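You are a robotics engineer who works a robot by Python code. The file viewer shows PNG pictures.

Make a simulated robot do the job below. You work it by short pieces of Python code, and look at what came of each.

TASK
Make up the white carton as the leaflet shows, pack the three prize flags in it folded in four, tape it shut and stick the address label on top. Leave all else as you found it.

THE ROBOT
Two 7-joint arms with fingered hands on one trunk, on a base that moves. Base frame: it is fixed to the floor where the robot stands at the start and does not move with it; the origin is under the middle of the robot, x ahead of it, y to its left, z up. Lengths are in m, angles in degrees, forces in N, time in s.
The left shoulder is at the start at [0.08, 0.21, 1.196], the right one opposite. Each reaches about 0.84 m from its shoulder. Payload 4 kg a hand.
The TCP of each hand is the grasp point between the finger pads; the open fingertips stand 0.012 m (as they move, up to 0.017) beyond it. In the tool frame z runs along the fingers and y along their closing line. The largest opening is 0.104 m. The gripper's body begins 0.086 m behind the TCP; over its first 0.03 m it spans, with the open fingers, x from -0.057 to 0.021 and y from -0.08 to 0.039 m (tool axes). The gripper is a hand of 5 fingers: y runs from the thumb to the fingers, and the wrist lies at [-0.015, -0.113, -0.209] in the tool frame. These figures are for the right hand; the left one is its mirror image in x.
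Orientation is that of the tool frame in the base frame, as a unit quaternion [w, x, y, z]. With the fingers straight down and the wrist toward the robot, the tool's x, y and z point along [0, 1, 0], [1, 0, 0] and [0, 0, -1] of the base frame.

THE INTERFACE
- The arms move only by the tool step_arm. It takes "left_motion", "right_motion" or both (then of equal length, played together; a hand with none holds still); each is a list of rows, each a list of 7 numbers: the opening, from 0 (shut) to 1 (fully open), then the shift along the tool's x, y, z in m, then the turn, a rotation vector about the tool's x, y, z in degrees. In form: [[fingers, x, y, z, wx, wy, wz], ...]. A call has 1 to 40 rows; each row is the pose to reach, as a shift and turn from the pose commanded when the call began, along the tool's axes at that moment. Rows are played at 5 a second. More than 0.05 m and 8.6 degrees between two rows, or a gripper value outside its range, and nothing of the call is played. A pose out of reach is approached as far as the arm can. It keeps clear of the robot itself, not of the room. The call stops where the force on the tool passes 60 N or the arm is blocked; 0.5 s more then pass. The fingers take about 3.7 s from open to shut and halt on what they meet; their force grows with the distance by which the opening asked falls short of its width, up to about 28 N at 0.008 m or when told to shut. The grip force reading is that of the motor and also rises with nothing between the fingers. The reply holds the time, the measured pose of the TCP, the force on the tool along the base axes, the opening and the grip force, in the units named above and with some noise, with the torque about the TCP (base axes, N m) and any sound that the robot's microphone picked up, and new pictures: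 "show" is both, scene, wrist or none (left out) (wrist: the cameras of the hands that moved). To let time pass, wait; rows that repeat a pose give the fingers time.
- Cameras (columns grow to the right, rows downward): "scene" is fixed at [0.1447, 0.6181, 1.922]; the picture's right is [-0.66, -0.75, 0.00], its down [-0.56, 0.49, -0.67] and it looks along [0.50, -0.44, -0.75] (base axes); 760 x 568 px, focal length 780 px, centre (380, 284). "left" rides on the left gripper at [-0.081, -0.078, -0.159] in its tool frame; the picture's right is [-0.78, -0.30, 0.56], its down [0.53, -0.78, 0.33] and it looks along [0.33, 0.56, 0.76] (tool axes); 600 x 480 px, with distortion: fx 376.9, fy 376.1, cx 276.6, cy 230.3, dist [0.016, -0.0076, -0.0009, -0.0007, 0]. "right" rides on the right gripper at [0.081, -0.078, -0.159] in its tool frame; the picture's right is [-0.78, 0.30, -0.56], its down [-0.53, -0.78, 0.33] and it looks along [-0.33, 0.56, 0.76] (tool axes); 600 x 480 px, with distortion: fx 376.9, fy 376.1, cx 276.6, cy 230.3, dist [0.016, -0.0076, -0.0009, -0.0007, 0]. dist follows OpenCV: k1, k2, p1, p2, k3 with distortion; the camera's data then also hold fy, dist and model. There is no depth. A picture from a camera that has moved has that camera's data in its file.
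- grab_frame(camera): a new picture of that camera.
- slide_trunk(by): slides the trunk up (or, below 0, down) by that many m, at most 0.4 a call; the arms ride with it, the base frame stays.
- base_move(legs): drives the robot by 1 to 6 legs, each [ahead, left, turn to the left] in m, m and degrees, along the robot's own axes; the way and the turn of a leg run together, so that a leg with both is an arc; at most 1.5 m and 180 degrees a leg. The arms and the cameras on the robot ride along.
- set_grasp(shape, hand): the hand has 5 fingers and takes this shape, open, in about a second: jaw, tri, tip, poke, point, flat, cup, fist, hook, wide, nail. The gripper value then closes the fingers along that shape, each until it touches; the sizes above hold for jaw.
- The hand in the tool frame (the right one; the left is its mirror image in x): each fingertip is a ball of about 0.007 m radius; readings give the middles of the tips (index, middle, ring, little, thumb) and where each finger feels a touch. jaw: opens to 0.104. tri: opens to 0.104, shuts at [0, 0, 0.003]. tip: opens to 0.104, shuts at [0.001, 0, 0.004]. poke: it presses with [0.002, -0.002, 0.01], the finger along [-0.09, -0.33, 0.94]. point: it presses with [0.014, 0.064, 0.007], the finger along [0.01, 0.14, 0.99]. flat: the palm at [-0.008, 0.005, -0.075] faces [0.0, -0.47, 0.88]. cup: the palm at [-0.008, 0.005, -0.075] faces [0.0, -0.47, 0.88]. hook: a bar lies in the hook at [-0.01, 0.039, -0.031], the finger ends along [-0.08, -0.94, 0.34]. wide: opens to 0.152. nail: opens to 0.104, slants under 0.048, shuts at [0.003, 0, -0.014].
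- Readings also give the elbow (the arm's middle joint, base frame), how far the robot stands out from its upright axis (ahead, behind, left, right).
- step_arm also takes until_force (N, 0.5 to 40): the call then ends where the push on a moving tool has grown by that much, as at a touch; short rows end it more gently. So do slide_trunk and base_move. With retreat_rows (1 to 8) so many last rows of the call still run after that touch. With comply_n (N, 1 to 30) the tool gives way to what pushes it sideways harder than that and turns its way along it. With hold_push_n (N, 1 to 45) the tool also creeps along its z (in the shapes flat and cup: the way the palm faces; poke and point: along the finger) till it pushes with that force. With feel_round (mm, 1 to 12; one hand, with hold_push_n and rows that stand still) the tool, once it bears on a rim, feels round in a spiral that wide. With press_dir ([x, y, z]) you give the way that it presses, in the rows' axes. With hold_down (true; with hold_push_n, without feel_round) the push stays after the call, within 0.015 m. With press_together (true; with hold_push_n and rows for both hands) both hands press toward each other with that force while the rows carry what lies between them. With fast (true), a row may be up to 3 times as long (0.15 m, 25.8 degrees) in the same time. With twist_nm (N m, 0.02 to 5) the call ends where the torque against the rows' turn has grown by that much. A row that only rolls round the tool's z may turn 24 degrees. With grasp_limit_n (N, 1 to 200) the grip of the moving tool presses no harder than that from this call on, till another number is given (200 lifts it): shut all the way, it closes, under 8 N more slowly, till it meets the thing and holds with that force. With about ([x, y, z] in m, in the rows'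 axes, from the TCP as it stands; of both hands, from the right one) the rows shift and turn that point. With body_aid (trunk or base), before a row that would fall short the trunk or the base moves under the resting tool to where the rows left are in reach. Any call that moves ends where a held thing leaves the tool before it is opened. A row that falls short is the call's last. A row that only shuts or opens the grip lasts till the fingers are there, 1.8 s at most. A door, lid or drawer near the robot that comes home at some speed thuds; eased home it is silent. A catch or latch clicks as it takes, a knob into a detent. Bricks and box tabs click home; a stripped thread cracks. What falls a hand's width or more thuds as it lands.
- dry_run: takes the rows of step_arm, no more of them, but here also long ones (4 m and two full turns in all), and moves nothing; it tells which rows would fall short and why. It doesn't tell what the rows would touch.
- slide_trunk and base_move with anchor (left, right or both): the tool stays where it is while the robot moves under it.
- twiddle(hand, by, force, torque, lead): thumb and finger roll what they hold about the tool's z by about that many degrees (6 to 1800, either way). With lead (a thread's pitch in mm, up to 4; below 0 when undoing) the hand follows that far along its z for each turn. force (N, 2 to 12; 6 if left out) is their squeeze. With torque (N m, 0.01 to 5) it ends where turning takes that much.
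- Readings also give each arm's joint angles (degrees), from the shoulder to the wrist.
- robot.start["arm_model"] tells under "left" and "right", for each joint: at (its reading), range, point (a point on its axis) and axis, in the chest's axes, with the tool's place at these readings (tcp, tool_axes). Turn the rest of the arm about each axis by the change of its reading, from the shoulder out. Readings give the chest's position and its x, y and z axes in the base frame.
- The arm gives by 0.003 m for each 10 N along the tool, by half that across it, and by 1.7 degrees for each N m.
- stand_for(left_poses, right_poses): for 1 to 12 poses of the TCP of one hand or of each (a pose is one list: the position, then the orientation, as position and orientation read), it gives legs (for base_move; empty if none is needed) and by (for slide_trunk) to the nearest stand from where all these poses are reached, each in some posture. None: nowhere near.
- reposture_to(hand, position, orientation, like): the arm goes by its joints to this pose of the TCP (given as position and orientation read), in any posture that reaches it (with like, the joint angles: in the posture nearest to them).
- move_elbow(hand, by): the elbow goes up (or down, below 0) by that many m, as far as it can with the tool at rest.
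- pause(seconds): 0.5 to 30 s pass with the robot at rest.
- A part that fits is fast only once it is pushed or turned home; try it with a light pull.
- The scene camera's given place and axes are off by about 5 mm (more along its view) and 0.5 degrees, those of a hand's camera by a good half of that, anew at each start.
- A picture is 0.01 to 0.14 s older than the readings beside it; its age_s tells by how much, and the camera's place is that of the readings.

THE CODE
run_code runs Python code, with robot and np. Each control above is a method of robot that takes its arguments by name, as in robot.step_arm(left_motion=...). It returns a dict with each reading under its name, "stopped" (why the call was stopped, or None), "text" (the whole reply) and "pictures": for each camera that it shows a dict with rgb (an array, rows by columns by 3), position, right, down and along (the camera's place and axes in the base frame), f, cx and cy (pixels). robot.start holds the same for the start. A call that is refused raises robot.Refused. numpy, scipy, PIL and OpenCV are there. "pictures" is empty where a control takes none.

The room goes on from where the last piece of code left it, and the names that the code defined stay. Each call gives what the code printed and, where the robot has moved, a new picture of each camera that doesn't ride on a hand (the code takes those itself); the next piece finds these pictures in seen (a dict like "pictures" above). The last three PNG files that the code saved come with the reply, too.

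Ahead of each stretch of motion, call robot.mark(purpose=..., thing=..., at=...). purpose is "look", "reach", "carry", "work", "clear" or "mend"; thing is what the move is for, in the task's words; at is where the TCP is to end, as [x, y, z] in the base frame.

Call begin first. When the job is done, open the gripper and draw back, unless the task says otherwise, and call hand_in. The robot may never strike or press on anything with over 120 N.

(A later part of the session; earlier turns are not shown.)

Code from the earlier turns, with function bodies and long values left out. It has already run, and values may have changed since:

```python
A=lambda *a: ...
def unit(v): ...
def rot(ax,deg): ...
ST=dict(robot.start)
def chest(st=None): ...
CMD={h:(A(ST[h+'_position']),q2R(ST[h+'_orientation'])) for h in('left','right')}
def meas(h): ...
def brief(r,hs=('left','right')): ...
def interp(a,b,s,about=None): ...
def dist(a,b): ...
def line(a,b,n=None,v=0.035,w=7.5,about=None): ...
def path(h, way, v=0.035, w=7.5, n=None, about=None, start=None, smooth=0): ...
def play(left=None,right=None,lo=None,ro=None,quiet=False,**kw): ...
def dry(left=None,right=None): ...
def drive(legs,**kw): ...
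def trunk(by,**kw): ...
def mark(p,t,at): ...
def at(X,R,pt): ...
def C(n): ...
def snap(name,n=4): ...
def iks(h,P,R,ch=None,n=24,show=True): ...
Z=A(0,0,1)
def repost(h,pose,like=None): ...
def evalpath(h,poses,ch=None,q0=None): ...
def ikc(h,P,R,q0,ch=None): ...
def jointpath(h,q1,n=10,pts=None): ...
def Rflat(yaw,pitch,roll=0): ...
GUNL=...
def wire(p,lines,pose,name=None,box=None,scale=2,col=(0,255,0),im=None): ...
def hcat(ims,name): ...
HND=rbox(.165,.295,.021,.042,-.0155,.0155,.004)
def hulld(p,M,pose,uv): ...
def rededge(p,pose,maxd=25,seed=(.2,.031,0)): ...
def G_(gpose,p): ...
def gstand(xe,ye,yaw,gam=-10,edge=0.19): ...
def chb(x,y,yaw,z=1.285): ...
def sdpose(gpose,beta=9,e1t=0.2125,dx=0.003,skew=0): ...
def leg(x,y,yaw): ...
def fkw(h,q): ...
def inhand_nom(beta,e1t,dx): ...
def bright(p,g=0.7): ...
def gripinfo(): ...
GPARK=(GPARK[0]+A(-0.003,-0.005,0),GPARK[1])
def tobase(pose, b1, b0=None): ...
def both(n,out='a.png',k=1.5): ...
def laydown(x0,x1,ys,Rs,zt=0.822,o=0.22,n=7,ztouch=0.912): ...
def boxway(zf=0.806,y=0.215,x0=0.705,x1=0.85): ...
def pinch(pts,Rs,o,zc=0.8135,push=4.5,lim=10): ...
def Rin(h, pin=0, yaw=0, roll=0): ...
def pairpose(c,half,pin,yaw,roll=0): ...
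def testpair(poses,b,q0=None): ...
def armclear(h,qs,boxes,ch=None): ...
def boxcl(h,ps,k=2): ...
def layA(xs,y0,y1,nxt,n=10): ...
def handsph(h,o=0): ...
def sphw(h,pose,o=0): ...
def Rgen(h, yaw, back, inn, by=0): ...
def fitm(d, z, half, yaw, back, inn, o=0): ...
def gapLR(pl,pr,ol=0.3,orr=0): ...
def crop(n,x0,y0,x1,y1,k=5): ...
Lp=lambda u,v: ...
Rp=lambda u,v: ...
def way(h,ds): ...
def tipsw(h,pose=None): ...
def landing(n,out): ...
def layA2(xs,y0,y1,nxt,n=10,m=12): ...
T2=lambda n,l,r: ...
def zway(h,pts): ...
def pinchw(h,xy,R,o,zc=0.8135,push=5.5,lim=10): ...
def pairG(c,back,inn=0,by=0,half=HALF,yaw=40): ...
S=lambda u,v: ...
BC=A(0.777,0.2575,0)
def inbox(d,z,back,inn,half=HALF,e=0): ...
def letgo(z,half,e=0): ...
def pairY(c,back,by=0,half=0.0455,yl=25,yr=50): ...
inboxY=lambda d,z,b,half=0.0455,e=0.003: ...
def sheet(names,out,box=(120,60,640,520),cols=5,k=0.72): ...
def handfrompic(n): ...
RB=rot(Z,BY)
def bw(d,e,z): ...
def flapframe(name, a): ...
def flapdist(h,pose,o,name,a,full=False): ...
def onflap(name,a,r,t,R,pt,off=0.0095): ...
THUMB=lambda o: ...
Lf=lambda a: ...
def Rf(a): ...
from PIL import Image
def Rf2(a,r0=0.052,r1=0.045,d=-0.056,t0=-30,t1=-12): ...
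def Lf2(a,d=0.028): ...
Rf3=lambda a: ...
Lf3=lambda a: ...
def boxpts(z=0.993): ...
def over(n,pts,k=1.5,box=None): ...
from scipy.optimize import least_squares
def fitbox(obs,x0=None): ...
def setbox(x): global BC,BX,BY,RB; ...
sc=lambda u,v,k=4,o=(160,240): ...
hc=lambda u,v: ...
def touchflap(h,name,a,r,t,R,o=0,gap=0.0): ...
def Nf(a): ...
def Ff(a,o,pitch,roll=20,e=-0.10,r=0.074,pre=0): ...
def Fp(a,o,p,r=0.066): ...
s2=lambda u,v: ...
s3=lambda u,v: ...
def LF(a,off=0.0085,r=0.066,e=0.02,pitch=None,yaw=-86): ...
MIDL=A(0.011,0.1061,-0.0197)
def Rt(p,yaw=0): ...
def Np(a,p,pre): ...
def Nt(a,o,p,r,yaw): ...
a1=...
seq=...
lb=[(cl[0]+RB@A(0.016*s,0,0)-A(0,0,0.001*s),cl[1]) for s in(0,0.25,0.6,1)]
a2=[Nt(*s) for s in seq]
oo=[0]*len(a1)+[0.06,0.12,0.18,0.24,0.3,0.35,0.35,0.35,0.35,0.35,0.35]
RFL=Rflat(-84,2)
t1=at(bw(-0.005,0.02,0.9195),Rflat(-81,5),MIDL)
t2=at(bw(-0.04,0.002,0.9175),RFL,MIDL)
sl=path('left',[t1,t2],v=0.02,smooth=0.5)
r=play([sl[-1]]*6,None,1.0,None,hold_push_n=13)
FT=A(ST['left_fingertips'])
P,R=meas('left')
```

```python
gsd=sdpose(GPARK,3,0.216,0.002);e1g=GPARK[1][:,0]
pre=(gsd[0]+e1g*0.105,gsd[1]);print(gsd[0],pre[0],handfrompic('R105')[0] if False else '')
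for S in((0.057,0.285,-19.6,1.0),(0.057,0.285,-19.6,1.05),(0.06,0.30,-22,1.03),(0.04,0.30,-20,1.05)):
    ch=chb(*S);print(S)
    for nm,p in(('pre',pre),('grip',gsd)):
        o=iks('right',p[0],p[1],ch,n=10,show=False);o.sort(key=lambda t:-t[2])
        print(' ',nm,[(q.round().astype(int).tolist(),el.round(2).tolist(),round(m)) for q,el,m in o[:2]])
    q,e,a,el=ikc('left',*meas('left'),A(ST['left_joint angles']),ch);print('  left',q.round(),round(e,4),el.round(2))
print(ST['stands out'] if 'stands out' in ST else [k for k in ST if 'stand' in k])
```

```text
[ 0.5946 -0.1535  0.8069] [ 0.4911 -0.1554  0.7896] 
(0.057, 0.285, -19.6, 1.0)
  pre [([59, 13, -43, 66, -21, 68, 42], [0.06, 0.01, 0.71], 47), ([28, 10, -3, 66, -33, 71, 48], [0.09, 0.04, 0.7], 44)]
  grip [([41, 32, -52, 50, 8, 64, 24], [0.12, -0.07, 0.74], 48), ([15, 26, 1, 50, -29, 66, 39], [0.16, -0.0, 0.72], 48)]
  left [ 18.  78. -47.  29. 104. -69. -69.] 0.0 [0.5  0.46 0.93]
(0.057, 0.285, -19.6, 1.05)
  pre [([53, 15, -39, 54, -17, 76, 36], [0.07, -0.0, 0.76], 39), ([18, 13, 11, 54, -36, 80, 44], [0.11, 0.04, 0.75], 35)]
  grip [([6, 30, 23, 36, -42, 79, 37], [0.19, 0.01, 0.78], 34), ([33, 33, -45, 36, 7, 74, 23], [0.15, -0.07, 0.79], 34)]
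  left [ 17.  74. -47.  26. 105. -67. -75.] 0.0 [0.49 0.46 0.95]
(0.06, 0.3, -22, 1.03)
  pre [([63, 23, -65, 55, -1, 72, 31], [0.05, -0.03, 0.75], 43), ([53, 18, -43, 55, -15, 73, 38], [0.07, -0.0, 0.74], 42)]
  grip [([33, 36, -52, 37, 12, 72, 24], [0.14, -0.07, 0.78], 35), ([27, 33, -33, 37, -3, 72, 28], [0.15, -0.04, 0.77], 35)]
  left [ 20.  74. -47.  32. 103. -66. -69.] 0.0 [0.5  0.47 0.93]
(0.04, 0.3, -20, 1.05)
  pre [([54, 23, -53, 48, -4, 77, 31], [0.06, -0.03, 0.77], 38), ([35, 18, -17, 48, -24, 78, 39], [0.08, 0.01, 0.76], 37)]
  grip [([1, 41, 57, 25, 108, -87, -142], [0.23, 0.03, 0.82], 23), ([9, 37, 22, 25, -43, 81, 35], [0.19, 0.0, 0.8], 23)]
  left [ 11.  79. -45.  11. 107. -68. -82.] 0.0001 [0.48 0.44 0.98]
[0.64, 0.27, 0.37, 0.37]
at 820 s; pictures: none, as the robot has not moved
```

```python
S1=(0.11,0.275,-20,1.03);ch1=chb(*S1)
for nm,p in(('pre',pre),('grip',gsd)):
    o=iks('right',p[0],p[1],ch1,n=10,show=False);o.sort(key=lambda t:-t[2])
    print(' ',nm,[(q.round().astype(int).tolist(),el.round(2).tolist(),round(m)) for q,el,m in o[:3]])
q,e,a,el=ikc('left',*meas('left'),A(ST['left_joint angles']),ch1);print('  left',q.round(),round(e,4),el.round(2))
c0,Rc0=chest()
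def rel(pose,cha,chb_): 
    Rm=chb_[1]@cha[1].T;return chb_[0]+Rm@(pose[0]-cha[0]),Rm@pose[1]
pre2=(pre[0]+A(-0.0,0,0.085),pre[1])
tv=rel(pre2,ch1,(c0,Rc0));print(tv[0])
cr=CMD['right']
pth=path('right',[(cr[0]+A(0,-0.012,0.07),cr[1]),(A(0.86,-0.02,1.08),interp(cr,tv,0.4)[1]),tv],smooth=0.8,v=0.04,w=8)
mm,ee,els,qs=evalpath('right',pth);print(len(pth),mm,ee);
for p,q,el in list(zip(pth,qs,els))[::2]+[(pth[-1],qs[-1],els[-1])]:
    W,rr=sphw('right',p,0.4);print(p[0],q.round(),el.round(2),'low',(W[:,2]-rr).min().round(3),gapLR(meas('left'),p,1,0.4))
dry(None,pth)
```

```text
pre [([27, 4, 5, 68, -36, 79, 50], [0.12, 0.05, 0.73], 36), ([13, 4, 20, 68, -38, 79, 51], [0.12, 0.06, 0.73], 36), ([5, 4, 29, 68, 141, -80, -129], [0.12, 0.06, 0.73], 23)]
  grip [([50, 22, -52, 56, -3, 67, 28], [0.14, -0.05, 0.75], 48), ([24, 17, -9, 56, -25, 69, 38], [0.16, 0.0, 0.74], 46), ([14, 17, 6, 56, -32, 71, 41], [0.17, 0.01, 0.74], 44)]
  left [ 28.  66. -50.  53.  99. -64. -59.] 0.0 [0.52 0.5  0.9 ]
[ 0.7857 -0.0668  1.0953]
16 20.787045865439964 3.5501439112357486e-06
[0.8706 0.0742 0.9545] [ 21.  59. -40.  52.  73. -92. -75.] [ 0.59 -0.09  1.08] low 0.943 0.045
[0.8682 0.0488 1.0072] [ 29.  58. -38.  62.  78. -92. -72.] [ 0.56 -0.11  1.08] low 0.992 0.093
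[0.8645 0.0177 1.0401] [ 37.  51. -32.  71.  83. -89. -73.] [ 0.53 -0.12  1.05] low 1.018 0.137
[ 0.8604 -0.0128  1.0722] [ 42.  45. -26.  76.  89. -85. -76.] [ 0.5  -0.12  1.03] low 1.045 0.183
[ 0.8464 -0.0286  1.0828] [ 45.  34. -20.  82.  94. -80. -81.] [ 0.46 -0.09  0.99] low 1.051 0.199
[ 0.829  -0.0395  1.0864] [ 46.  22. -15.  86. 103. -74. -89.] [ 0.43 -0.04  0.97] low 1.028 0.202
[ 0.8117 -0.0504  1.09  ] [ 45.  12. -12.  88. 115. -69. -99.] [ 0.39 -0.    0.96] low 0.976 0.207
[ 0.7944 -0.0613  1.0935] [  43.    5.  -10.   87.  132.  -66. -112.] [0.37 0.03 0.95] low 0.93 0.201
[ 0.7857 -0.0668  1.0953] [  42.    2.  -11.   86.  141.  -65. -120.] [0.36 0.04 0.95] low 0.91 0.188
every row is in reach
right fingertips at the last pose, as now bent (base frame): [[0.783, -0.059, 1.123], [0.788, -0.075, 1.124], [0.789, -0.093, 1.123], [0.781, -0.109, 1.124], [0.79, -0.064, 1.071]]
at 820 s; pictures: scene
```

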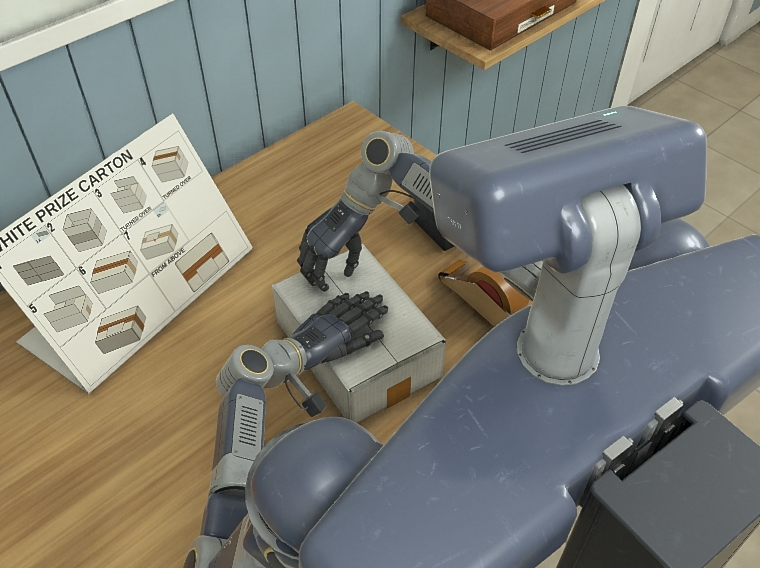

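```python
cl=CMD['left'];cr=CMD['right']
pl_=[(cl[0]-A(0,0,z),cl[1]) for z in(0.004,0.007,0.007,0.007,0.007,0.007)]
up=(cr[0]+A(-0.03,-0.06,0.125),rot(Z,-25)@cr[1])
pr_=[cr]+path('right',[(cr[0]+A(0,-0.004,0.05),cr[1]),up],n=5,smooth=0.5)
mark('clear','long flaps of the white carton',up[0])
r=play(pl_,pr_,1.0,0.4)
FT=A(ST['left_fingertips']);P,R=meas('left');print(((P+FT@R.T)-BC)@RB)
if not r['stopped']:
    mark('reach','tape gun',gsd[0])
    r=drive([leg(*S1[:3])],anchor='left')
    FT=A(ST['left_fingertips']);P,R=meas('left');print(((P+FT@R.T)-BC)@RB)
```

```text
t 822.0 stopped: None
  l P [0.7695 0.1387 0.8443] err [ 0.8 -0.8  4.5] 0.4deg F [1.6, -3.7, 13.0] T [0.23, 0.04, -0.17] open 0.0 gf 0.1 q [27, 30, -65, 71, 87, -49, -73]
  r P [0.8395 0.0212 1.0424] err [-1.1  0.4  1.4] 0.7deg F [1.3, -0.6, 0.3] T [-0.04, 0.36, 0.12] open 0.0418 gf 0.1 q [33, 56, -35, 79, 65, -97, -43]
  | left_touch: [[-0.0121, 0.0941, -0.0201], [0.0107, 0.1035, -0.0143], [0.0327, 0.0965, -0.0193], -, [-0.0237, 0.0027, -0.0656]]
  | left joints allow a turn about the tool's z of: [130.0, -230.0]
  | right joints allow a turn about the tool's z of: [100.0, -90.0]
  | stops so far: 1, the hardest at 62 N
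[[-0.0373  0.0247  0.912 ]
 [-0.0414  0.0023  0.9109]
 [-0.0262 -0.0188  0.9106]
 [ 0.0034 -0.0326  0.9126]
 [-0.0001  0.0627  0.9117]]
t 827.2 stopped: None
  l P [0.772  0.1381 0.8449] err [0. 0. 0.] 0.0deg F [0.0, -4.8, 10.5] T [-0.11, 0.07, -0.07] open 0.096 gf 0.0 q [14, 56, -42, 16, 108, -61, -100]
  r P [ 0.5626 -0.0888  1.043 ] err [0. 0. 0.] 0.0deg F [0.2, -0.9, -0.9] T [0.0, 0.17, -0.07] open 0.0418 gf 0.1 q [33, 56, -35, 79, 65, -97, -43]
  | left_touch: [[-0.0117, 0.0928, -0.0201], [0.0115, 0.103, -0.0147], [0.0327, 0.0953, -0.0188], -, [-0.0258, 0.0029, -0.0669]]
  | stops so far: 1, the hardest at 62 N
[0.106, 0.2734, -19.8] [0.1107, 0.2699, 1.2515]
[[-0.0357  0.0239  0.912 ]
 [-0.041  -0.0016  0.9114]
 [-0.0262 -0.0197  0.9115]
 [ 0.0031 -0.0348  0.9134]
 [ 0.0007  0.0623  0.9127]]
at 827 s; pictures: scene
```

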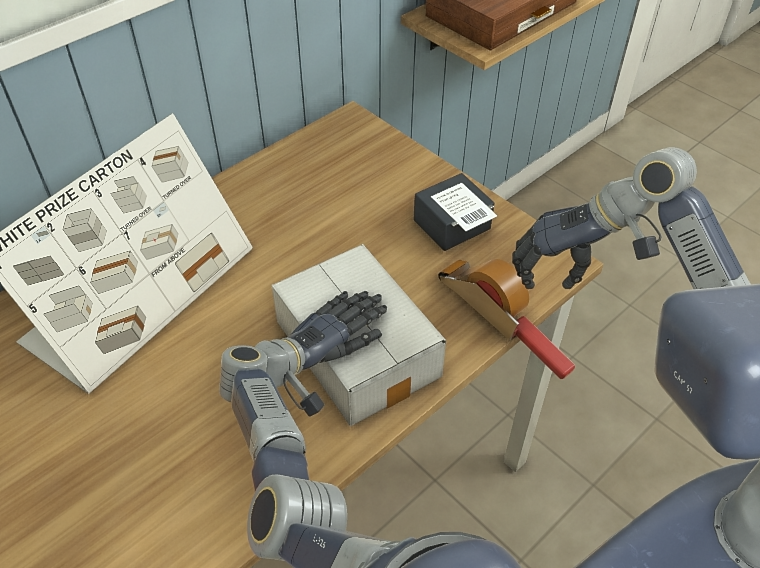

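```python
dz=1.03-ST['chest position'][2]
pre=(gsd[0]+e1g*0.125,gsd[1]);tv=(pre[0]-A(0,0,dz),pre[1])
q,e,a,el=ikc('right',*tv,A(55,12,-45,72,-15,70,40));print(q.round(),e,el)
J=jointpath('right',q,8);print(J.min(1).round(2),J.max(1).round(2))
if e<0.001 and J[:,:,2].min()>0.84:
    r=repost('right',tv,q)
    r=trunk(float(dz),anchor='left')
    snap('R217');snap('sc217')
    hcat([wire(C('R217'),GUNL,GPARK,box=(0,150,400,480),scale=2.2),wire(C('sc217'),GUNL,GPARK,box=(420,240,680,480),scale=3)],'a.png')
```

```text
[ 67.   1. -35.  70. -35.  80.  51.] 5.0234616680335905e-06 [0.1002 0.0557 0.9514]
[[ 0.45 -0.18  1.07]
 [ 0.47 -0.21  1.05]
 [ 0.44 -0.31  1.05]
 [ 0.42 -0.39  1.05]
 [ 0.39 -0.43  1.04]
 [ 0.36 -0.42  0.99]
 [ 0.33 -0.38  0.95]
 [ 0.3  -0.3   0.91]
 [ 0.28 -0.21  0.87]] [[ 0.65 -0.01  1.25]
 [ 0.71 -0.1   1.2 ]
 [ 0.72 -0.14  1.15]
 [ 0.68 -0.18  1.09]
 [ 0.62 -0.21  1.1 ]
 [ 0.57 -0.2   1.12]
 [ 0.52 -0.17  1.13]
 [ 0.48 -0.13  1.13]
 [ 0.44 -0.08  1.11]]
Traceback (most recent call last):
  File "code385", line 6, in <module>
    r=repost('right',tv,q)
  File "code11", line 5, in repost
    r=upd(robot.reposture_to(**kw));CMD[h]=pose;brief(r,[h])
          ~~~~~~~~~~~~~~~~~~^^^^^^
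Refused: it found no way there; nothing moved
at 827 s; pictures: scene
```

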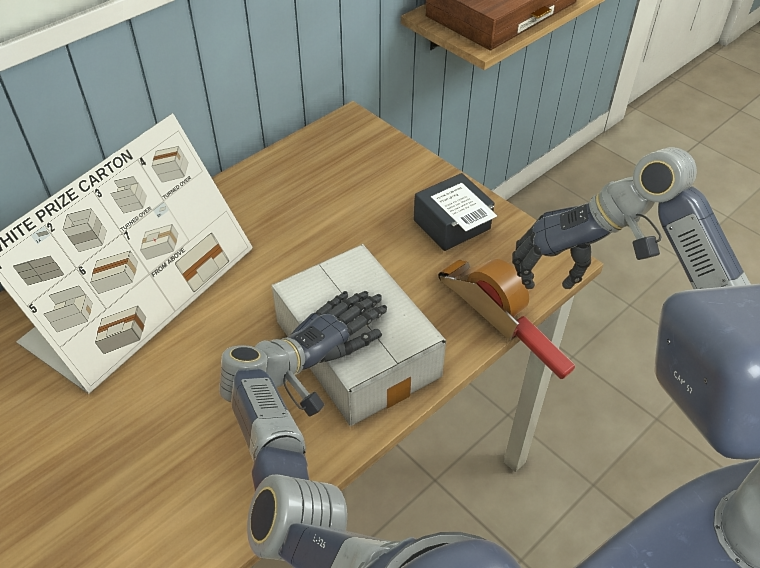

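```python
qa=A(ST['right_joint angles']);qb=A(60,8,-42,70,-22,76,44);qb=ikc('right',*tv,qb)[0]
def jmid(qa,qb,s,P):
    q0=qa+(qb-qa)*s
    f=lambda x:np.r_[(fkw('right',np.r_[x,q0[4:]])[0]-P)*100,(x-q0[:4])*0.01]
    x=least_squares(f,q0[:4]).x;return np.r_[x,q0[4:]]
Pa=CMD['right'][0]
for s,P in((0.35,A(0.58,-0.2,1.04)),(0.4,A(0.58,-0.23,1.04))):
    qm=jmid(qa,qb,s,P);pm=fkw('right',qm);pth=line(CMD['right'],pm,v=0.04,w=8)
    mm,ee,els,qs=evalpath('right',pth);print(s,qm.round(),qs[-1].round(),len(pth),mm,els[-1])
    T=np.array([fkw('right',qs[-1]+(qb-qs[-1])*t)[0] for t in np.linspace(0,1,9)]);u=unit(T[-1]-T[0]);print('dev',np.linalg.norm(np.cross(T-T[0],u),axis=1).max(),T[:,2].min(),T[:,0].max())
print(qb.round())
```

```text
0.35 [ 50.  17. -37. 102.  30. -35. -10.] [ 39.  15. -24. 102.  32. -37. -15.] 10 22.611770316727473 [ 0.1361 -0.0093  0.9575]
dev 0.1373032953679881 1.0077250759993948 0.5800984867531095
0.4 [ 50.  16. -37.  99.  25. -27.  -6.] [ 37.  14. -21.  99.  29. -28. -13.] 11 22.60109135455754 [ 0.1358 -0.0032  0.9563]
dev 0.11259405821509176 1.0077250759993945 0.5800830664981367
[ 68.   1. -36.  70. -35.  80.  50.]
at 827 s; pictures: none, as the robot has not moved
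```

```python
pre=(gsd[0]+e1g*0.11,gsd[1]);tv=(pre[0]-A(0,0,dz),pre[1])
qb=ikc('right',*tv,A(68,14,-60,68,-10,76,35))[0];print(qb.round())
qm=jmid(qa,qb,0.35,A(0.58,-0.2,1.04));pm=fkw('right',qm);pth=line(CMD['right'],pm,v=0.04,w=8)
r=play(None,pth,None,0.42)
r=repost('right',tv,qb)
r=trunk(float(dz),anchor='left')
snap('R217');snap('sc217')
hcat([wire(C('R217'),GUNL,GPARK,box=(0,150,400,480),scale=2.2),wire(C('sc217'),GUNL,GPARK,box=(420,240,680,480),scale=3)],'a.png')
```

```text
[ 81.   4. -55.  69. -30.  76.  47.]
t 829.7 stopped: None
  r P [ 0.5803 -0.1997  1.0399] err [ 0.2  0.3 -0.1] 0.2deg F [-2.5, 0.2, 0.7] T [-0.18, 0.23, -0.04] open 0.0438 gf 0.1 q [38, 16, -23, 102, 33, -40, -20]
  | left_touch: [-, -, [0.0319, 0.0798, -0.0275], -, [-0.0371, 0.0543, -0.0419]]
  | right joints allow a turn about the tool's z of: [250.0, -220.0]
  | stops so far: 1, the hardest at 62 N
Traceback (most recent call last):
  File "code387", line 5, in <module>
    r=repost('right',tv,qb)
  File "code11", line 5, in repost
    r=upd(robot.reposture_to(**kw));CMD[h]=pose;brief(r,[h])
          ~~~~~~~~~~~~~~~~~~^^^^^^
Refused: it found no way there; nothing moved
at 830 s; pictures: scene
```

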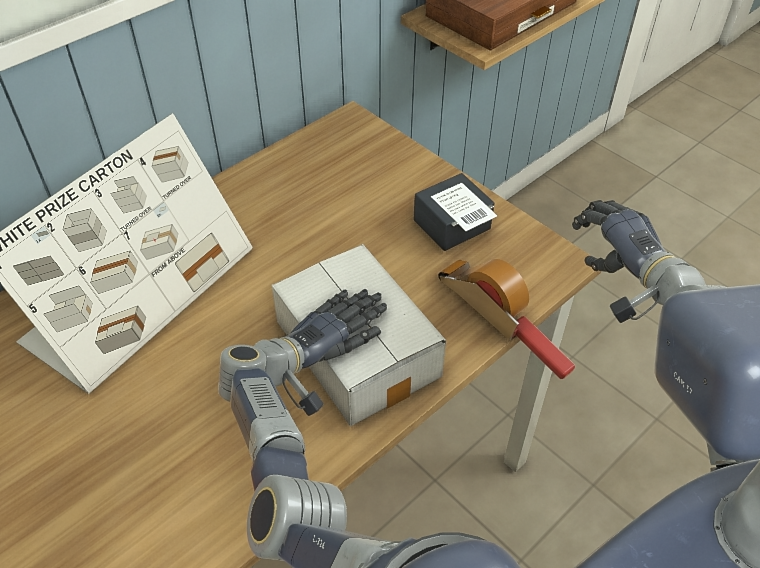

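```python
print(ST['left_ft_force'],meas('left')[0],ST['chest position'])
FT=A(ST['left_fingertips']);P,R=meas('left');print(((P+FT@R.T)-BC)@RB)
pth=line(CMD['right'],tv,v=0.04,w=8);dry(None,pth)
mm,ee,els,qs=evalpath('right',pth);print(qs.round(),els.round(2))
snap('L217');Image.fromarray(C('L217')['rgb']).resize((900,720)).save('a.png')
```

```text
[-1.6, -3.2, 6.1] [0.7724 0.1378 0.8486] [0.1105, 0.2704, 1.2515]
[[-0.0362  0.0236  0.9154]
 [-0.0407 -0.0023  0.9147]
 [-0.026  -0.0203  0.9161]
 [ 0.0034 -0.035   0.9177]
 [ 0.0011  0.0594  0.9165]]
every row is in reach
right fingertips at the last pose, as now bent (base frame): [[0.487, -0.149, 1.04], [0.487, -0.166, 1.04], [0.483, -0.183, 1.039], [0.471, -0.198, 1.041], [0.493, -0.155, 0.981]]
[[  43.   10.  -23.  102.   54.  -33.  -41.]
 [  45.    5.  -21.   99.   80.  -32.  -69.]
 [  46.    1.  -19.   96.  104.  -37.  -92.]
 [  47.   -1.  -18.   90.  120.  -46. -108.]
 [  48.   -1.  -18.   84.  131.  -56. -119.]
 [  48.    1.  -17.   76.  139.  -67. -126.]
 [  47.    3.  -17.   68.  146.  -78. -131.]] [[0.12 0.01 0.95]
 [0.11 0.04 0.95]
 [0.1  0.06 0.95]
 [0.1  0.07 0.95]
 [0.1  0.07 0.95]
 [0.1  0.06 0.95]
 [0.11 0.05 0.95]]
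at 830 s; pictures: scene, a.png
```

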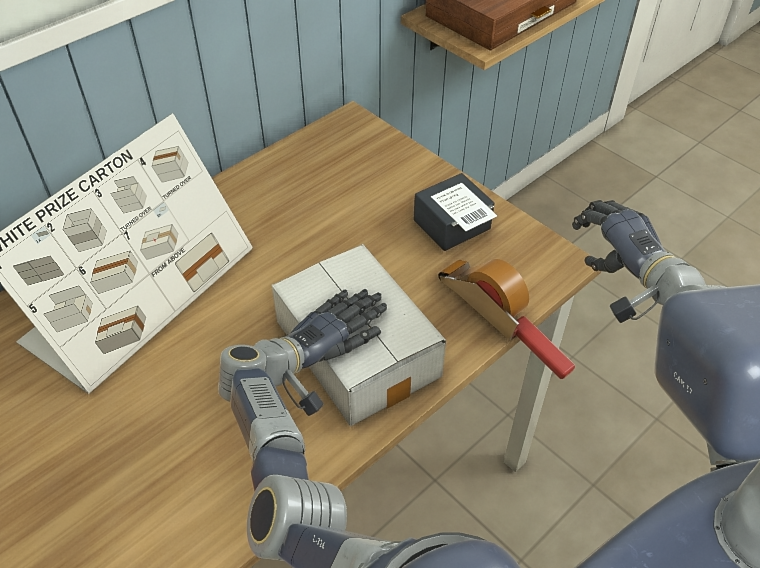

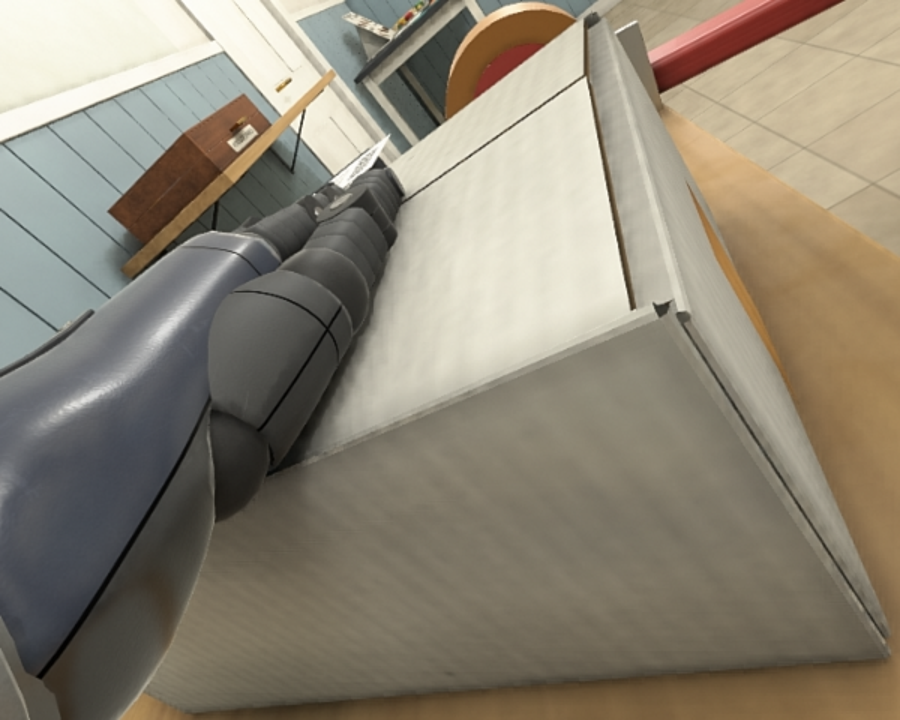

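```python
qa=A(ST['right_joint angles']);qb=ikc('right',*tv,A(50,4,-25,70,-30,78,48))[0];print(qb.round())
Pa=CMD['right'][0]
N_=13;qq=[];pth=[]
for s in np.linspace(0,1,N_+1)[1:]:
    P=Pa+(tv[0]-Pa)*s+A(0.03,-0.035,0)*np.sin(np.pi*s)
    q=jmid(qa,qb,s,P) if s<1 else qb;qq.append(q);pth.append(fkw('right',q) if s<1 else tv)
print(np.round([dist(a,b) for a,b in zip([CMD['right']]+pth[:-1],pth)],3).T)
mm,ee,els,qs=evalpath('right',pth);print(np.c_[np.round(qq),qs.round()],els.round(2)[::3])
```

```text
[ 52.   3. -23.  68. -34.  78.  49.]
[[0.005 0.005 0.004 0.004 0.005 0.006 0.008 0.011 0.013 0.015 0.017 0.018 0.019]
 [6.644 6.195 5.64  5.231 4.972 4.859 4.877 5.009 5.246 5.589 6.059 6.701 7.599]]
[[ 39.  13. -25. 102.  29. -31. -15.  37.  13. -22. 102.  29. -31. -16.]
 [ 39.  10. -26. 101.  23. -22. -10.  34.  10. -21. 101.  24. -22. -12.]
 [ 39.   8. -27.  99.  18. -13.  -4.  32.   7. -20.  99.  21. -13.  -8.]
 [ 39.   6. -28.  97.  13.  -4.   1.  32.   5. -20.  96.  22.  -4.  -8.]
 [ 39.   4. -28.  94.   8.   5.   6.  42.   4. -31.  94.  11.   5.   3.]
 [ 40.   3. -28.  91.   3.  14.  11.  44.   3. -32.  91.   4.  14.  11.]
 [ 41.   1. -28.  87.  -3.  23.  17.  45.   2. -32.  87.  -2.  23.  16.]
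 [ 42.   1. -28.  84.  -8.  32.  22.  46.   1. -32.  84.  -8.  32.  22.]
 [ 44.   0. -27.  81. -13.  41.  27.  47.   0. -30.  81. -13.  41.  27.]
 [ 46.  -0. -26.  78. -18.  50.  33.  49.  -0. -29.  78. -18.  50.  33.]
 [ 48.   0. -25.  75. -23.  60.  38.  50.   0. -28.  75. -23.  60.  38.]
 [ 50.   1. -24.  71. -29.  69.  43.  52.   1. -26.  71. -29.  69.  43.]
 [ 52.   3. -23.  68. -34.  78.  49.  54.   3. -25.  68. -34.  78.  49.]] [[0.13 0.   0.96]
 [0.11 0.04 0.95]
 [0.1  0.05 0.95]
 [0.1  0.06 0.95]
 [0.1  0.05 0.95]]
at 830 s; pictures: none, as the robot has not moved
```

```python
e3g=GPARK[1][:,2]
pre=(gsd[0]+e1g*0.02-e3g*0.07,gsd[1]);tv=(pre[0]-A(0,0,dz),pre[1]);print(pre[0])
qb=ikc('right',*tv,A(40,15,-25,60,-15,70,35))[0];print(qb.round())
N_=11;qq=[];pth=[]
for s in np.linspace(0,1,N_+1)[1:]:
    P=Pa+(tv[0]-Pa)*s+A(0.02,-0.02,0)*np.sin(np.pi*s)
    q=jmid(qa,qb,s,P) if s<1 else qb;qq.append(q);pth.append(fkw('right',q) if s<1 else tv)
print(np.round([dist(a,b) for a,b in zip([CMD['right']]+pth[:-1],pth)],3).T)
mm,ee,els,qs=evalpath('right',pth);print(np.c_[np.round(qq),qs.round()],els.round(2)[::3])
try:
    r=repost('right',tv,qb);done=True
except robot.Refused as e: print(e);done=False
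```

```text
[ 0.5761 -0.2239  0.8036]
[ 41.  26. -27.  46. -18.  74.  40.]
[[0.01  0.009 0.008 0.006 0.004 0.003 0.002 0.004 0.005 0.006 0.007]
 [7.285 6.781 6.212 5.846 5.688 5.729 5.951 6.335 6.872 7.551 8.34 ]]
[[ 38.  14. -25. 100.  29. -30. -15.  36.  14. -22. 100.  29. -30. -16.]
 [ 38.  12. -26.  98.  24. -19.  -9.  34.  12. -21.  98.  26. -20. -12.]
 [ 37.  11. -27.  94.  20.  -9.  -4.  32.  10. -20.  94.  25.  -9. -10.]
 [ 37.  10. -28.  90.  15.   1.   2.  38.  10. -29.  90.  25.   2.  -8.]
 [ 37.  10. -28.  85.  10.  12.   7.  44.  11. -37.  85.  19.  12.  -0.]
 [ 38.  11. -28.  80.   6.  22.  13.  47.  12. -41.  80.  14.  23.   7.]
 [ 38.  12. -28.  74.   1.  33.  18.  49.  14. -44.  74.  10.  33.  12.]
 [ 39.  14. -28.  68.  -4.  43.  24.  51.  17. -46.  68.   7.  43.  18.]
 [ 40.  17. -28.  61.  -8.  54.  29.  52.  21. -49.  61.   4.  53.  23.]
 [ 40.  21. -27.  54. -13.  64.  35.  53.  25. -51.  54.   2.  63.  28.]
 [ 41.  26. -27.  46. -18.  74.  40.  52.  30. -53.  46.   0.  73.  33.]] [[ 0.14 -0.    0.96]
 [ 0.12  0.01  0.95]
 [ 0.12 -0.01  0.96]
 [ 0.13 -0.07  0.97]]
it found no way there; nothing moved
at 830 s; pictures: scene
```

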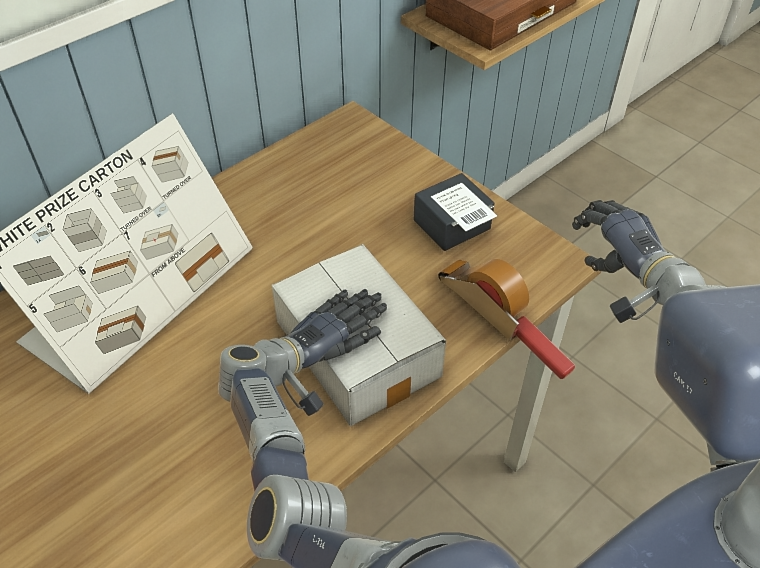

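```python
cl=CMD['left']
pl_=[(cl[0]-A(0,0,z),cl[1]) for z in(0.003,0.0055)]
r=play(pl_,pth,1.0,0.42)
if not r['stopped'] and ST['right_joint angles'][5]>0:
    r=trunk(float(1.03-ST['chest position'][2]),anchor='left')
    snap('R217');snap('sc217')
    hcat([wire(C('R217'),GUNL,GPARK,box=(0,80,400,480),scale=2),wire(C('sc217'),GUNL,GPARK,box=(420,220,680,480),scale=3)],'a.png')
```

```text
t 832.4 stopped: None
  l P [0.7725 0.1377 0.8449] err [ 0.5 -0.4  5.5] 0.6deg F [-4.1, -1.9, 9.8] T [0.08, -0.02, 0.01] open 0.0 gf 0.1 q [14, 56, -41, 14, 109, -61, -102]
  r P [ 0.576  -0.2233  1.026 ] err [-0.1  0.6  0.9] 0.5deg F [-3.0, -6.8, 1.6] T [-0.75, 0.49, 0.73] open 0.0438 gf 0.0 q [55, 32, -61, 46, 7, 73, 30]
  | left_touch: [-, [0.0109, 0.1048, -0.0156], -, -, [-0.0222, 0.0024, -0.0666]]
  | left joints allow a turn about the tool's z of: [0.0, -40.0]
  | right joints allow a turn about the tool's z of: [80.0, -170.0]
  | stops so far: 1, the hardest at 62 N
t 836.3 stopped: None
  l P [0.772  0.138  0.8456] err [0. 0. 0.] 0.0deg F [-2.3, -4.5, 9.4] T [0.26, -0.14, 0.29] open 0.0 gf 0.1 q [27, 66, -49, 51, 100, -65, -61]
  r P [ 0.5757 -0.2234  0.8045] err [0. 0. 0.] 0.0deg F [-4.3, -5.9, 2.5] T [-0.75, 0.75, 0.67] open 0.0438 gf 0.0 q [55, 32, -63, 46, 8, 73, 30]
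  | left_touch: [-, [0.0105, 0.103, -0.0142], [0.0326, 0.0951, -0.0195], -, [-0.0223, 0.0048, -0.066]]
  | stops so far: 1, the hardest at 62 N
[0.1101, 0.2704, 1.0297]
at 836 s; pictures: scene, a.png
```

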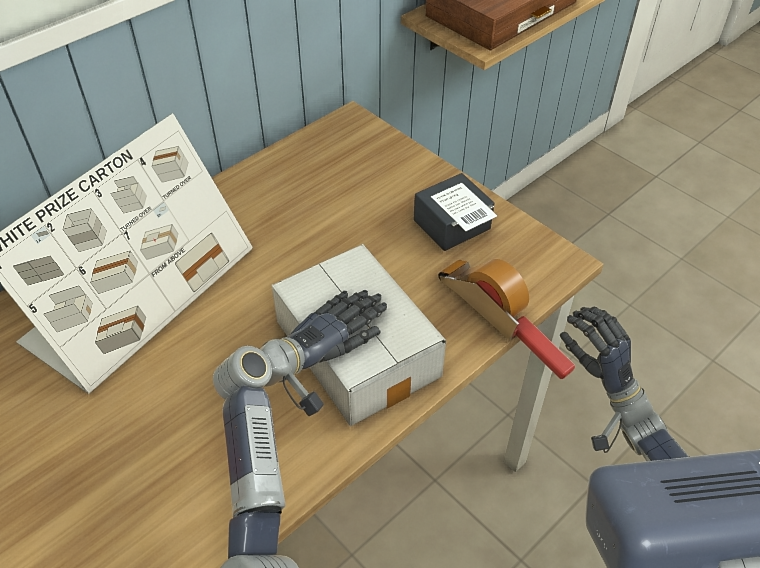

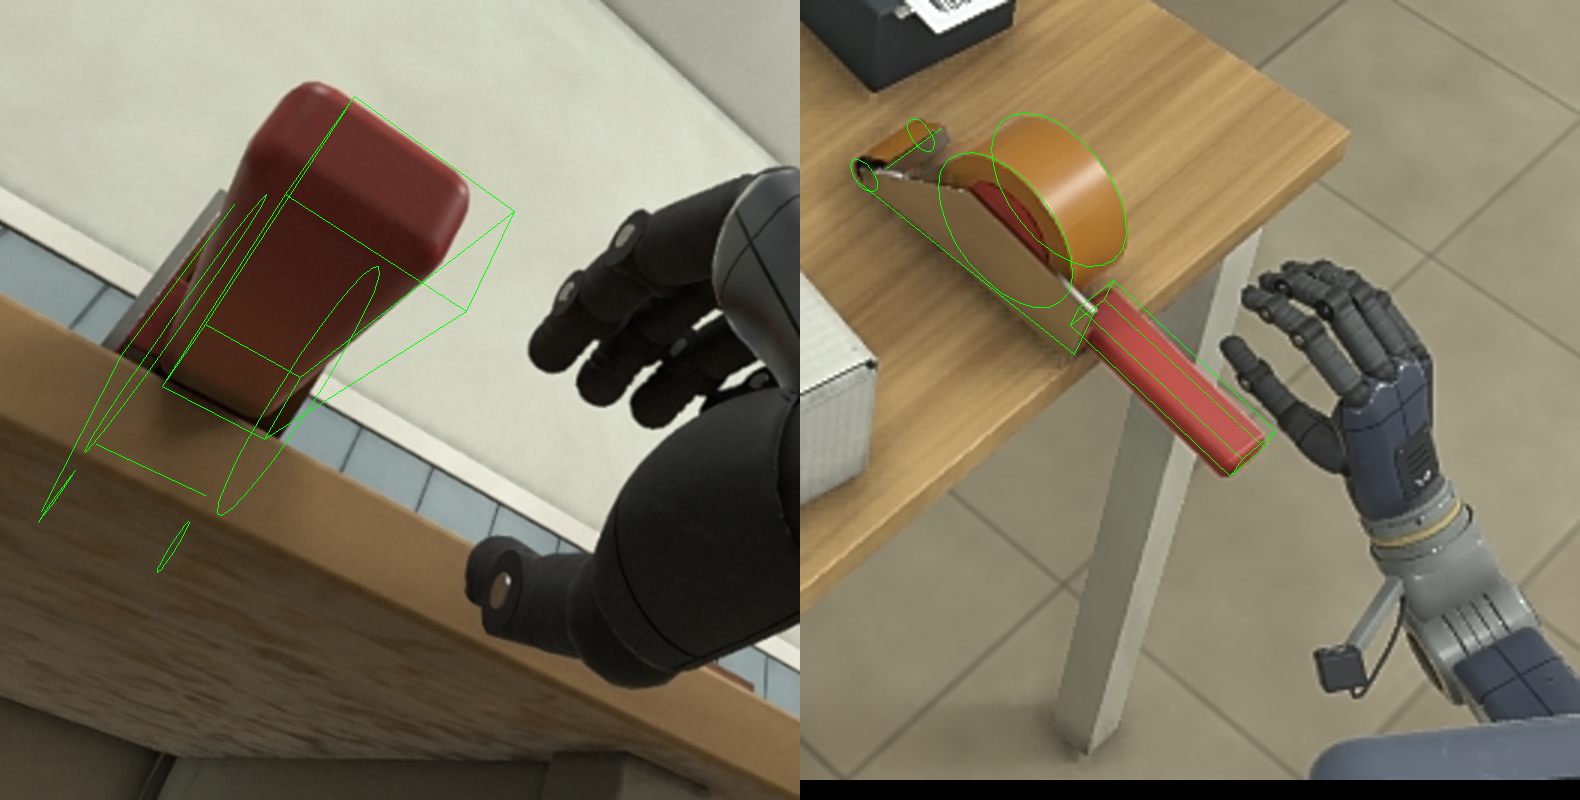

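```python
hn=[(C(n),rededge(C(n),GPARK,maxd=m,seed=(.26,.031,0))) for n,m in(('R217',40),('sc217',8),('L212',8),('R105',30))]
print([len(u) for _,u in hn])
# keep only the part of R217 that stands against the wall
u=hn[0][1];hn[0]=(hn[0][0],u[u[:,1]<235][::4]);hn[3]=(hn[3][0],hn[3][1][::4]);hn[1]=(hn[1][0],hn[1][1][::3]);hn[2]=(hn[2][0],hn[2][1][::4])
def gp4(x): return gstand(x[0],x[1],x[2],x[3],0.186)
def res(x):
    po=gp4(x);out=[]
    for (p,uv),w in zip(hn,(0.25,0.7,0.6,0.3)): out+=list(w*hulld(p,HND,po,uv))
    out+=list((po[0]-GPARK[0])[:2]/0.001)
    return np.array(out)
s=least_squares(res,[0.626,-0.155,1,-9.5],x_scale=[.01,.01,2,2],loss='soft_l1');print(s.x,np.abs(s.fun).mean(),np.abs(res([0.626,-0.155,1,-9.5])).mean())
GP2=gp4(s.x);print(GP2[0],G_(GP2,(.293,.0315,0)),G_(GPARK,(.293,.0315,0)))
hcat([wire(C('R217'),GUNL,GP2,box=(0,80,400,480),scale=1.6),wire(C('sc217'),GUNL,GP2,box=(420,240,620,410),scale=3),wire(C('L212'),GUNL,GP2,box=(300,0,540,150),scale=2.5)],'a.png')
```

```text
[552, 119, 86, 385]
[ 0.6311 -0.1518 -0.4916 -8.7535] 1.7306575306161587 2.793940266551554
[ 0.8181 -0.1534  0.8115] [ 0.5237 -0.1509  0.798 ] [ 0.5188 -0.1569  0.7942]
at 836 s; pictures: a.png
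```

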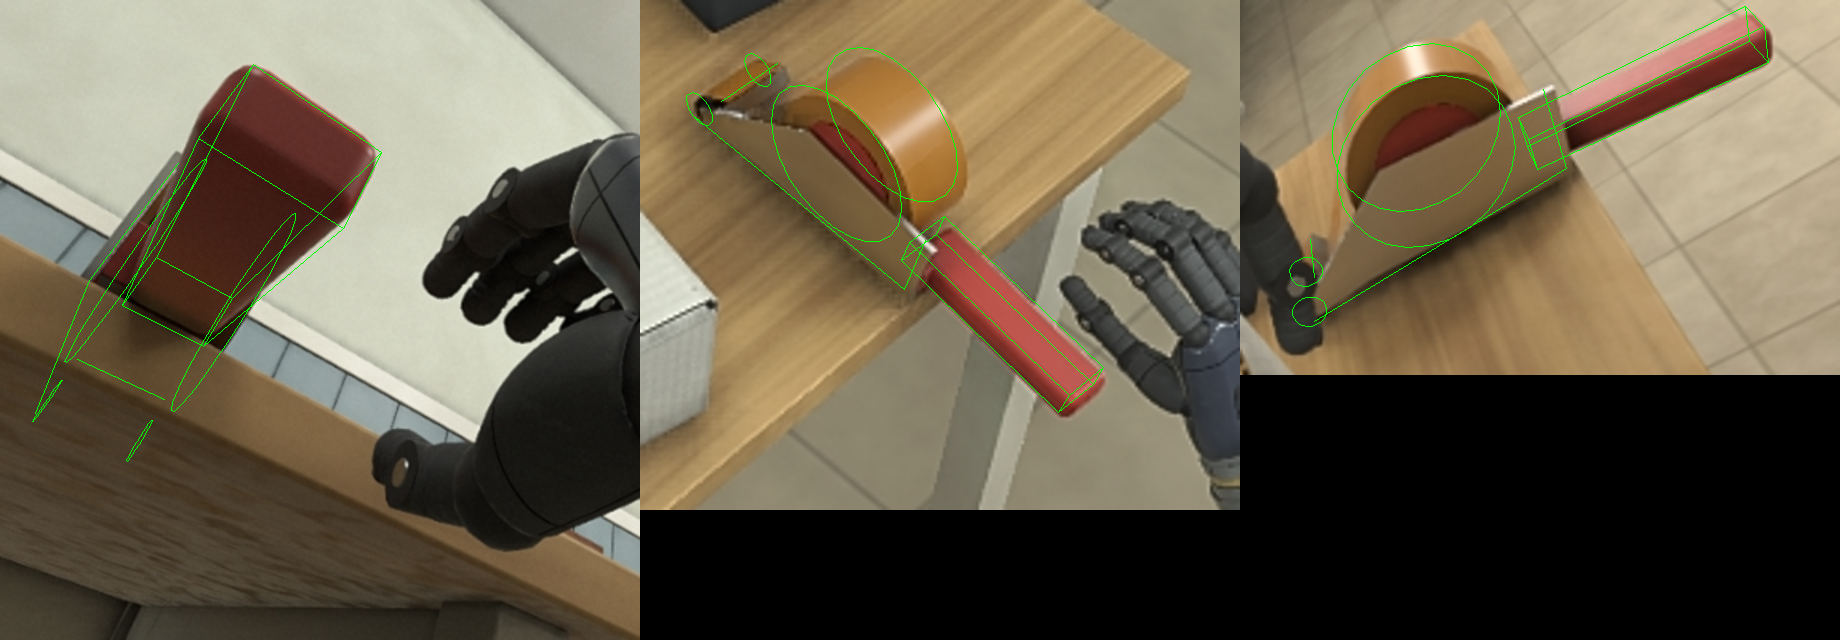

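```python
GP2=gstand(0.6275,-0.152,-0.5,-9.0,0.186)
gsd=sdpose(GP2,3,0.216,0.002);e1g=GP2[1][:,0];print(gsd[0])
w1=(gsd[0]+e1g*0.018,gsd[1]);w2=(gsd[0]+e1g*0.003,gsd[1])
pth=path('right',[w1,w2],v=0.018,smooth=0.7)
cl=CMD['left'];pl_=[(cl[0]-A(0,0,z),cl[1]) for z in(0.003,0.005)]
mark('reach','tape gun',gsd[0])
r=play(pl_,pth,1.0,0.42)
snap('R218');snap('sc218')
hcat([wire(bright(C('R218'),0.8),GUNL,GP2,box=(0,150,480,480),scale=2),wire(C('sc218'),GUNL,GP2,box=(420,240,640,430),scale=3.5)],'a.png')
```

```text
[ 0.5962 -0.1497  0.8088]
t 837.8 stopped: None
  l P [0.7727 0.1381 0.8446] err [0.7 0.1 4. ] 0.3deg F [2.2, -6.2, 16.6] T [0.5, 0.14, 0.18] open 0.0 gf 0.1 q [27, 66, -49, 50, 100, -65, -61]
  r P [ 0.5934 -0.1501  0.8072] err [ 0.1 -0.4 -1.2] 0.3deg F [-5.9, -5.8, 1.3] T [-0.69, 0.72, 0.56] open 0.0438 gf 0.0 q [55, 23, -64, 59, 5, 64, 21]
  | left_touch: [-, [0.0102, 0.1027, -0.0139], [0.032, 0.0947, -0.0187], -, [-0.0244, 0.0011, -0.068]]
  | left joints allow a turn about the tool's z of: [40.0, -180.0]
  | right joints allow a turn about the tool's z of: [90.0, -160.0]
  | stops so far: 1, the hardest at 62 N
at 838 s; pictures: scene, a.png
```

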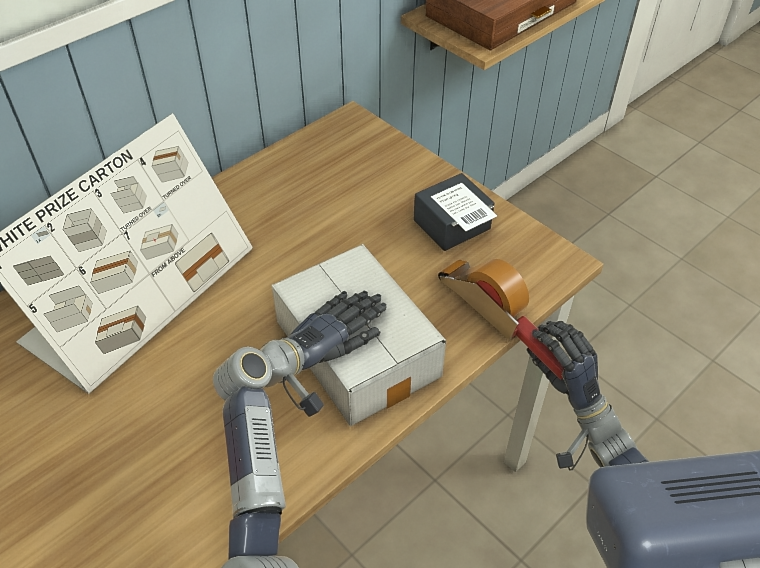

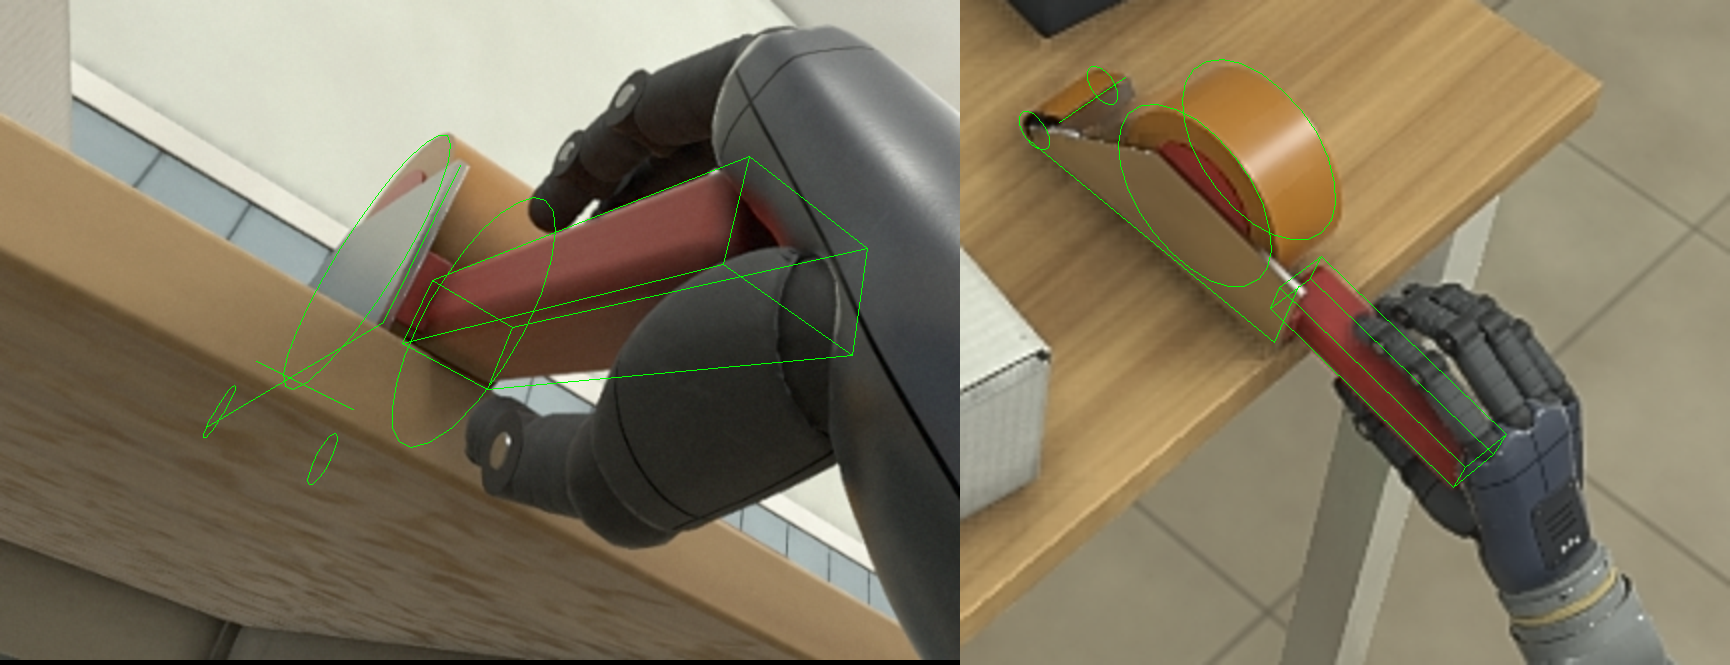

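```python
g1=(gsd[0]-e1g*0.005+A(0,0,0.001),gsd[1])
r=play(None,[interp(CMD['right'],g1,0.5),g1,g1],None,[0.38,0.33,0.0],grasp_limit_n=200)
RT,GG=inhand_nom(3,0.216,0.002)
snap('R219');snap('sc219')
print(ST['right_touch'])
hcat([Image.fromarray(bright(C(n),0.8)['rgb']).crop((0,150,480,480)).resize((900,620)) for n in('R219','R68')],'a.png')
gripinfo()
```

```text
t 840.1 stopped: None
  r P [ 0.6004 -0.1488  0.8109] err [-0.8  1.   0.3] 0.4deg F [-5.1, -6.4, 2.6] T [-1.09, 0.25, 0.97] open 0.0128 gf 27.5 q [52, 24, -62, 58, 7, 64, 20]
  | left_touch: [-, [0.0106, 0.1039, -0.014], [0.0334, 0.0947, -0.0189], -, [-0.0222, 0.0013, -0.0696]]
  | right_touch: [[0.0051, 0.0107, 0.0048], [-0.0121, 0.0094, 0.0051], -, -, [-0.0001, -0.013, 0.0014]]
  | right joints allow a turn about the tool's z of: [130.0, -160.0]
  | stops so far: 1, the hardest at 62 N
[[0.0051, 0.0107, 0.0048], [-0.0121, 0.0094, 0.0051], None, None, [-0.0001, -0.013, 0.0014]]
roller in tool [-0.002  -0.0202  0.2174] butt [-0.002  -0.004  -0.0769] beta 3.0 skew 0.0 roll 0.0
at 840 s; pictures: scene, a.png
```

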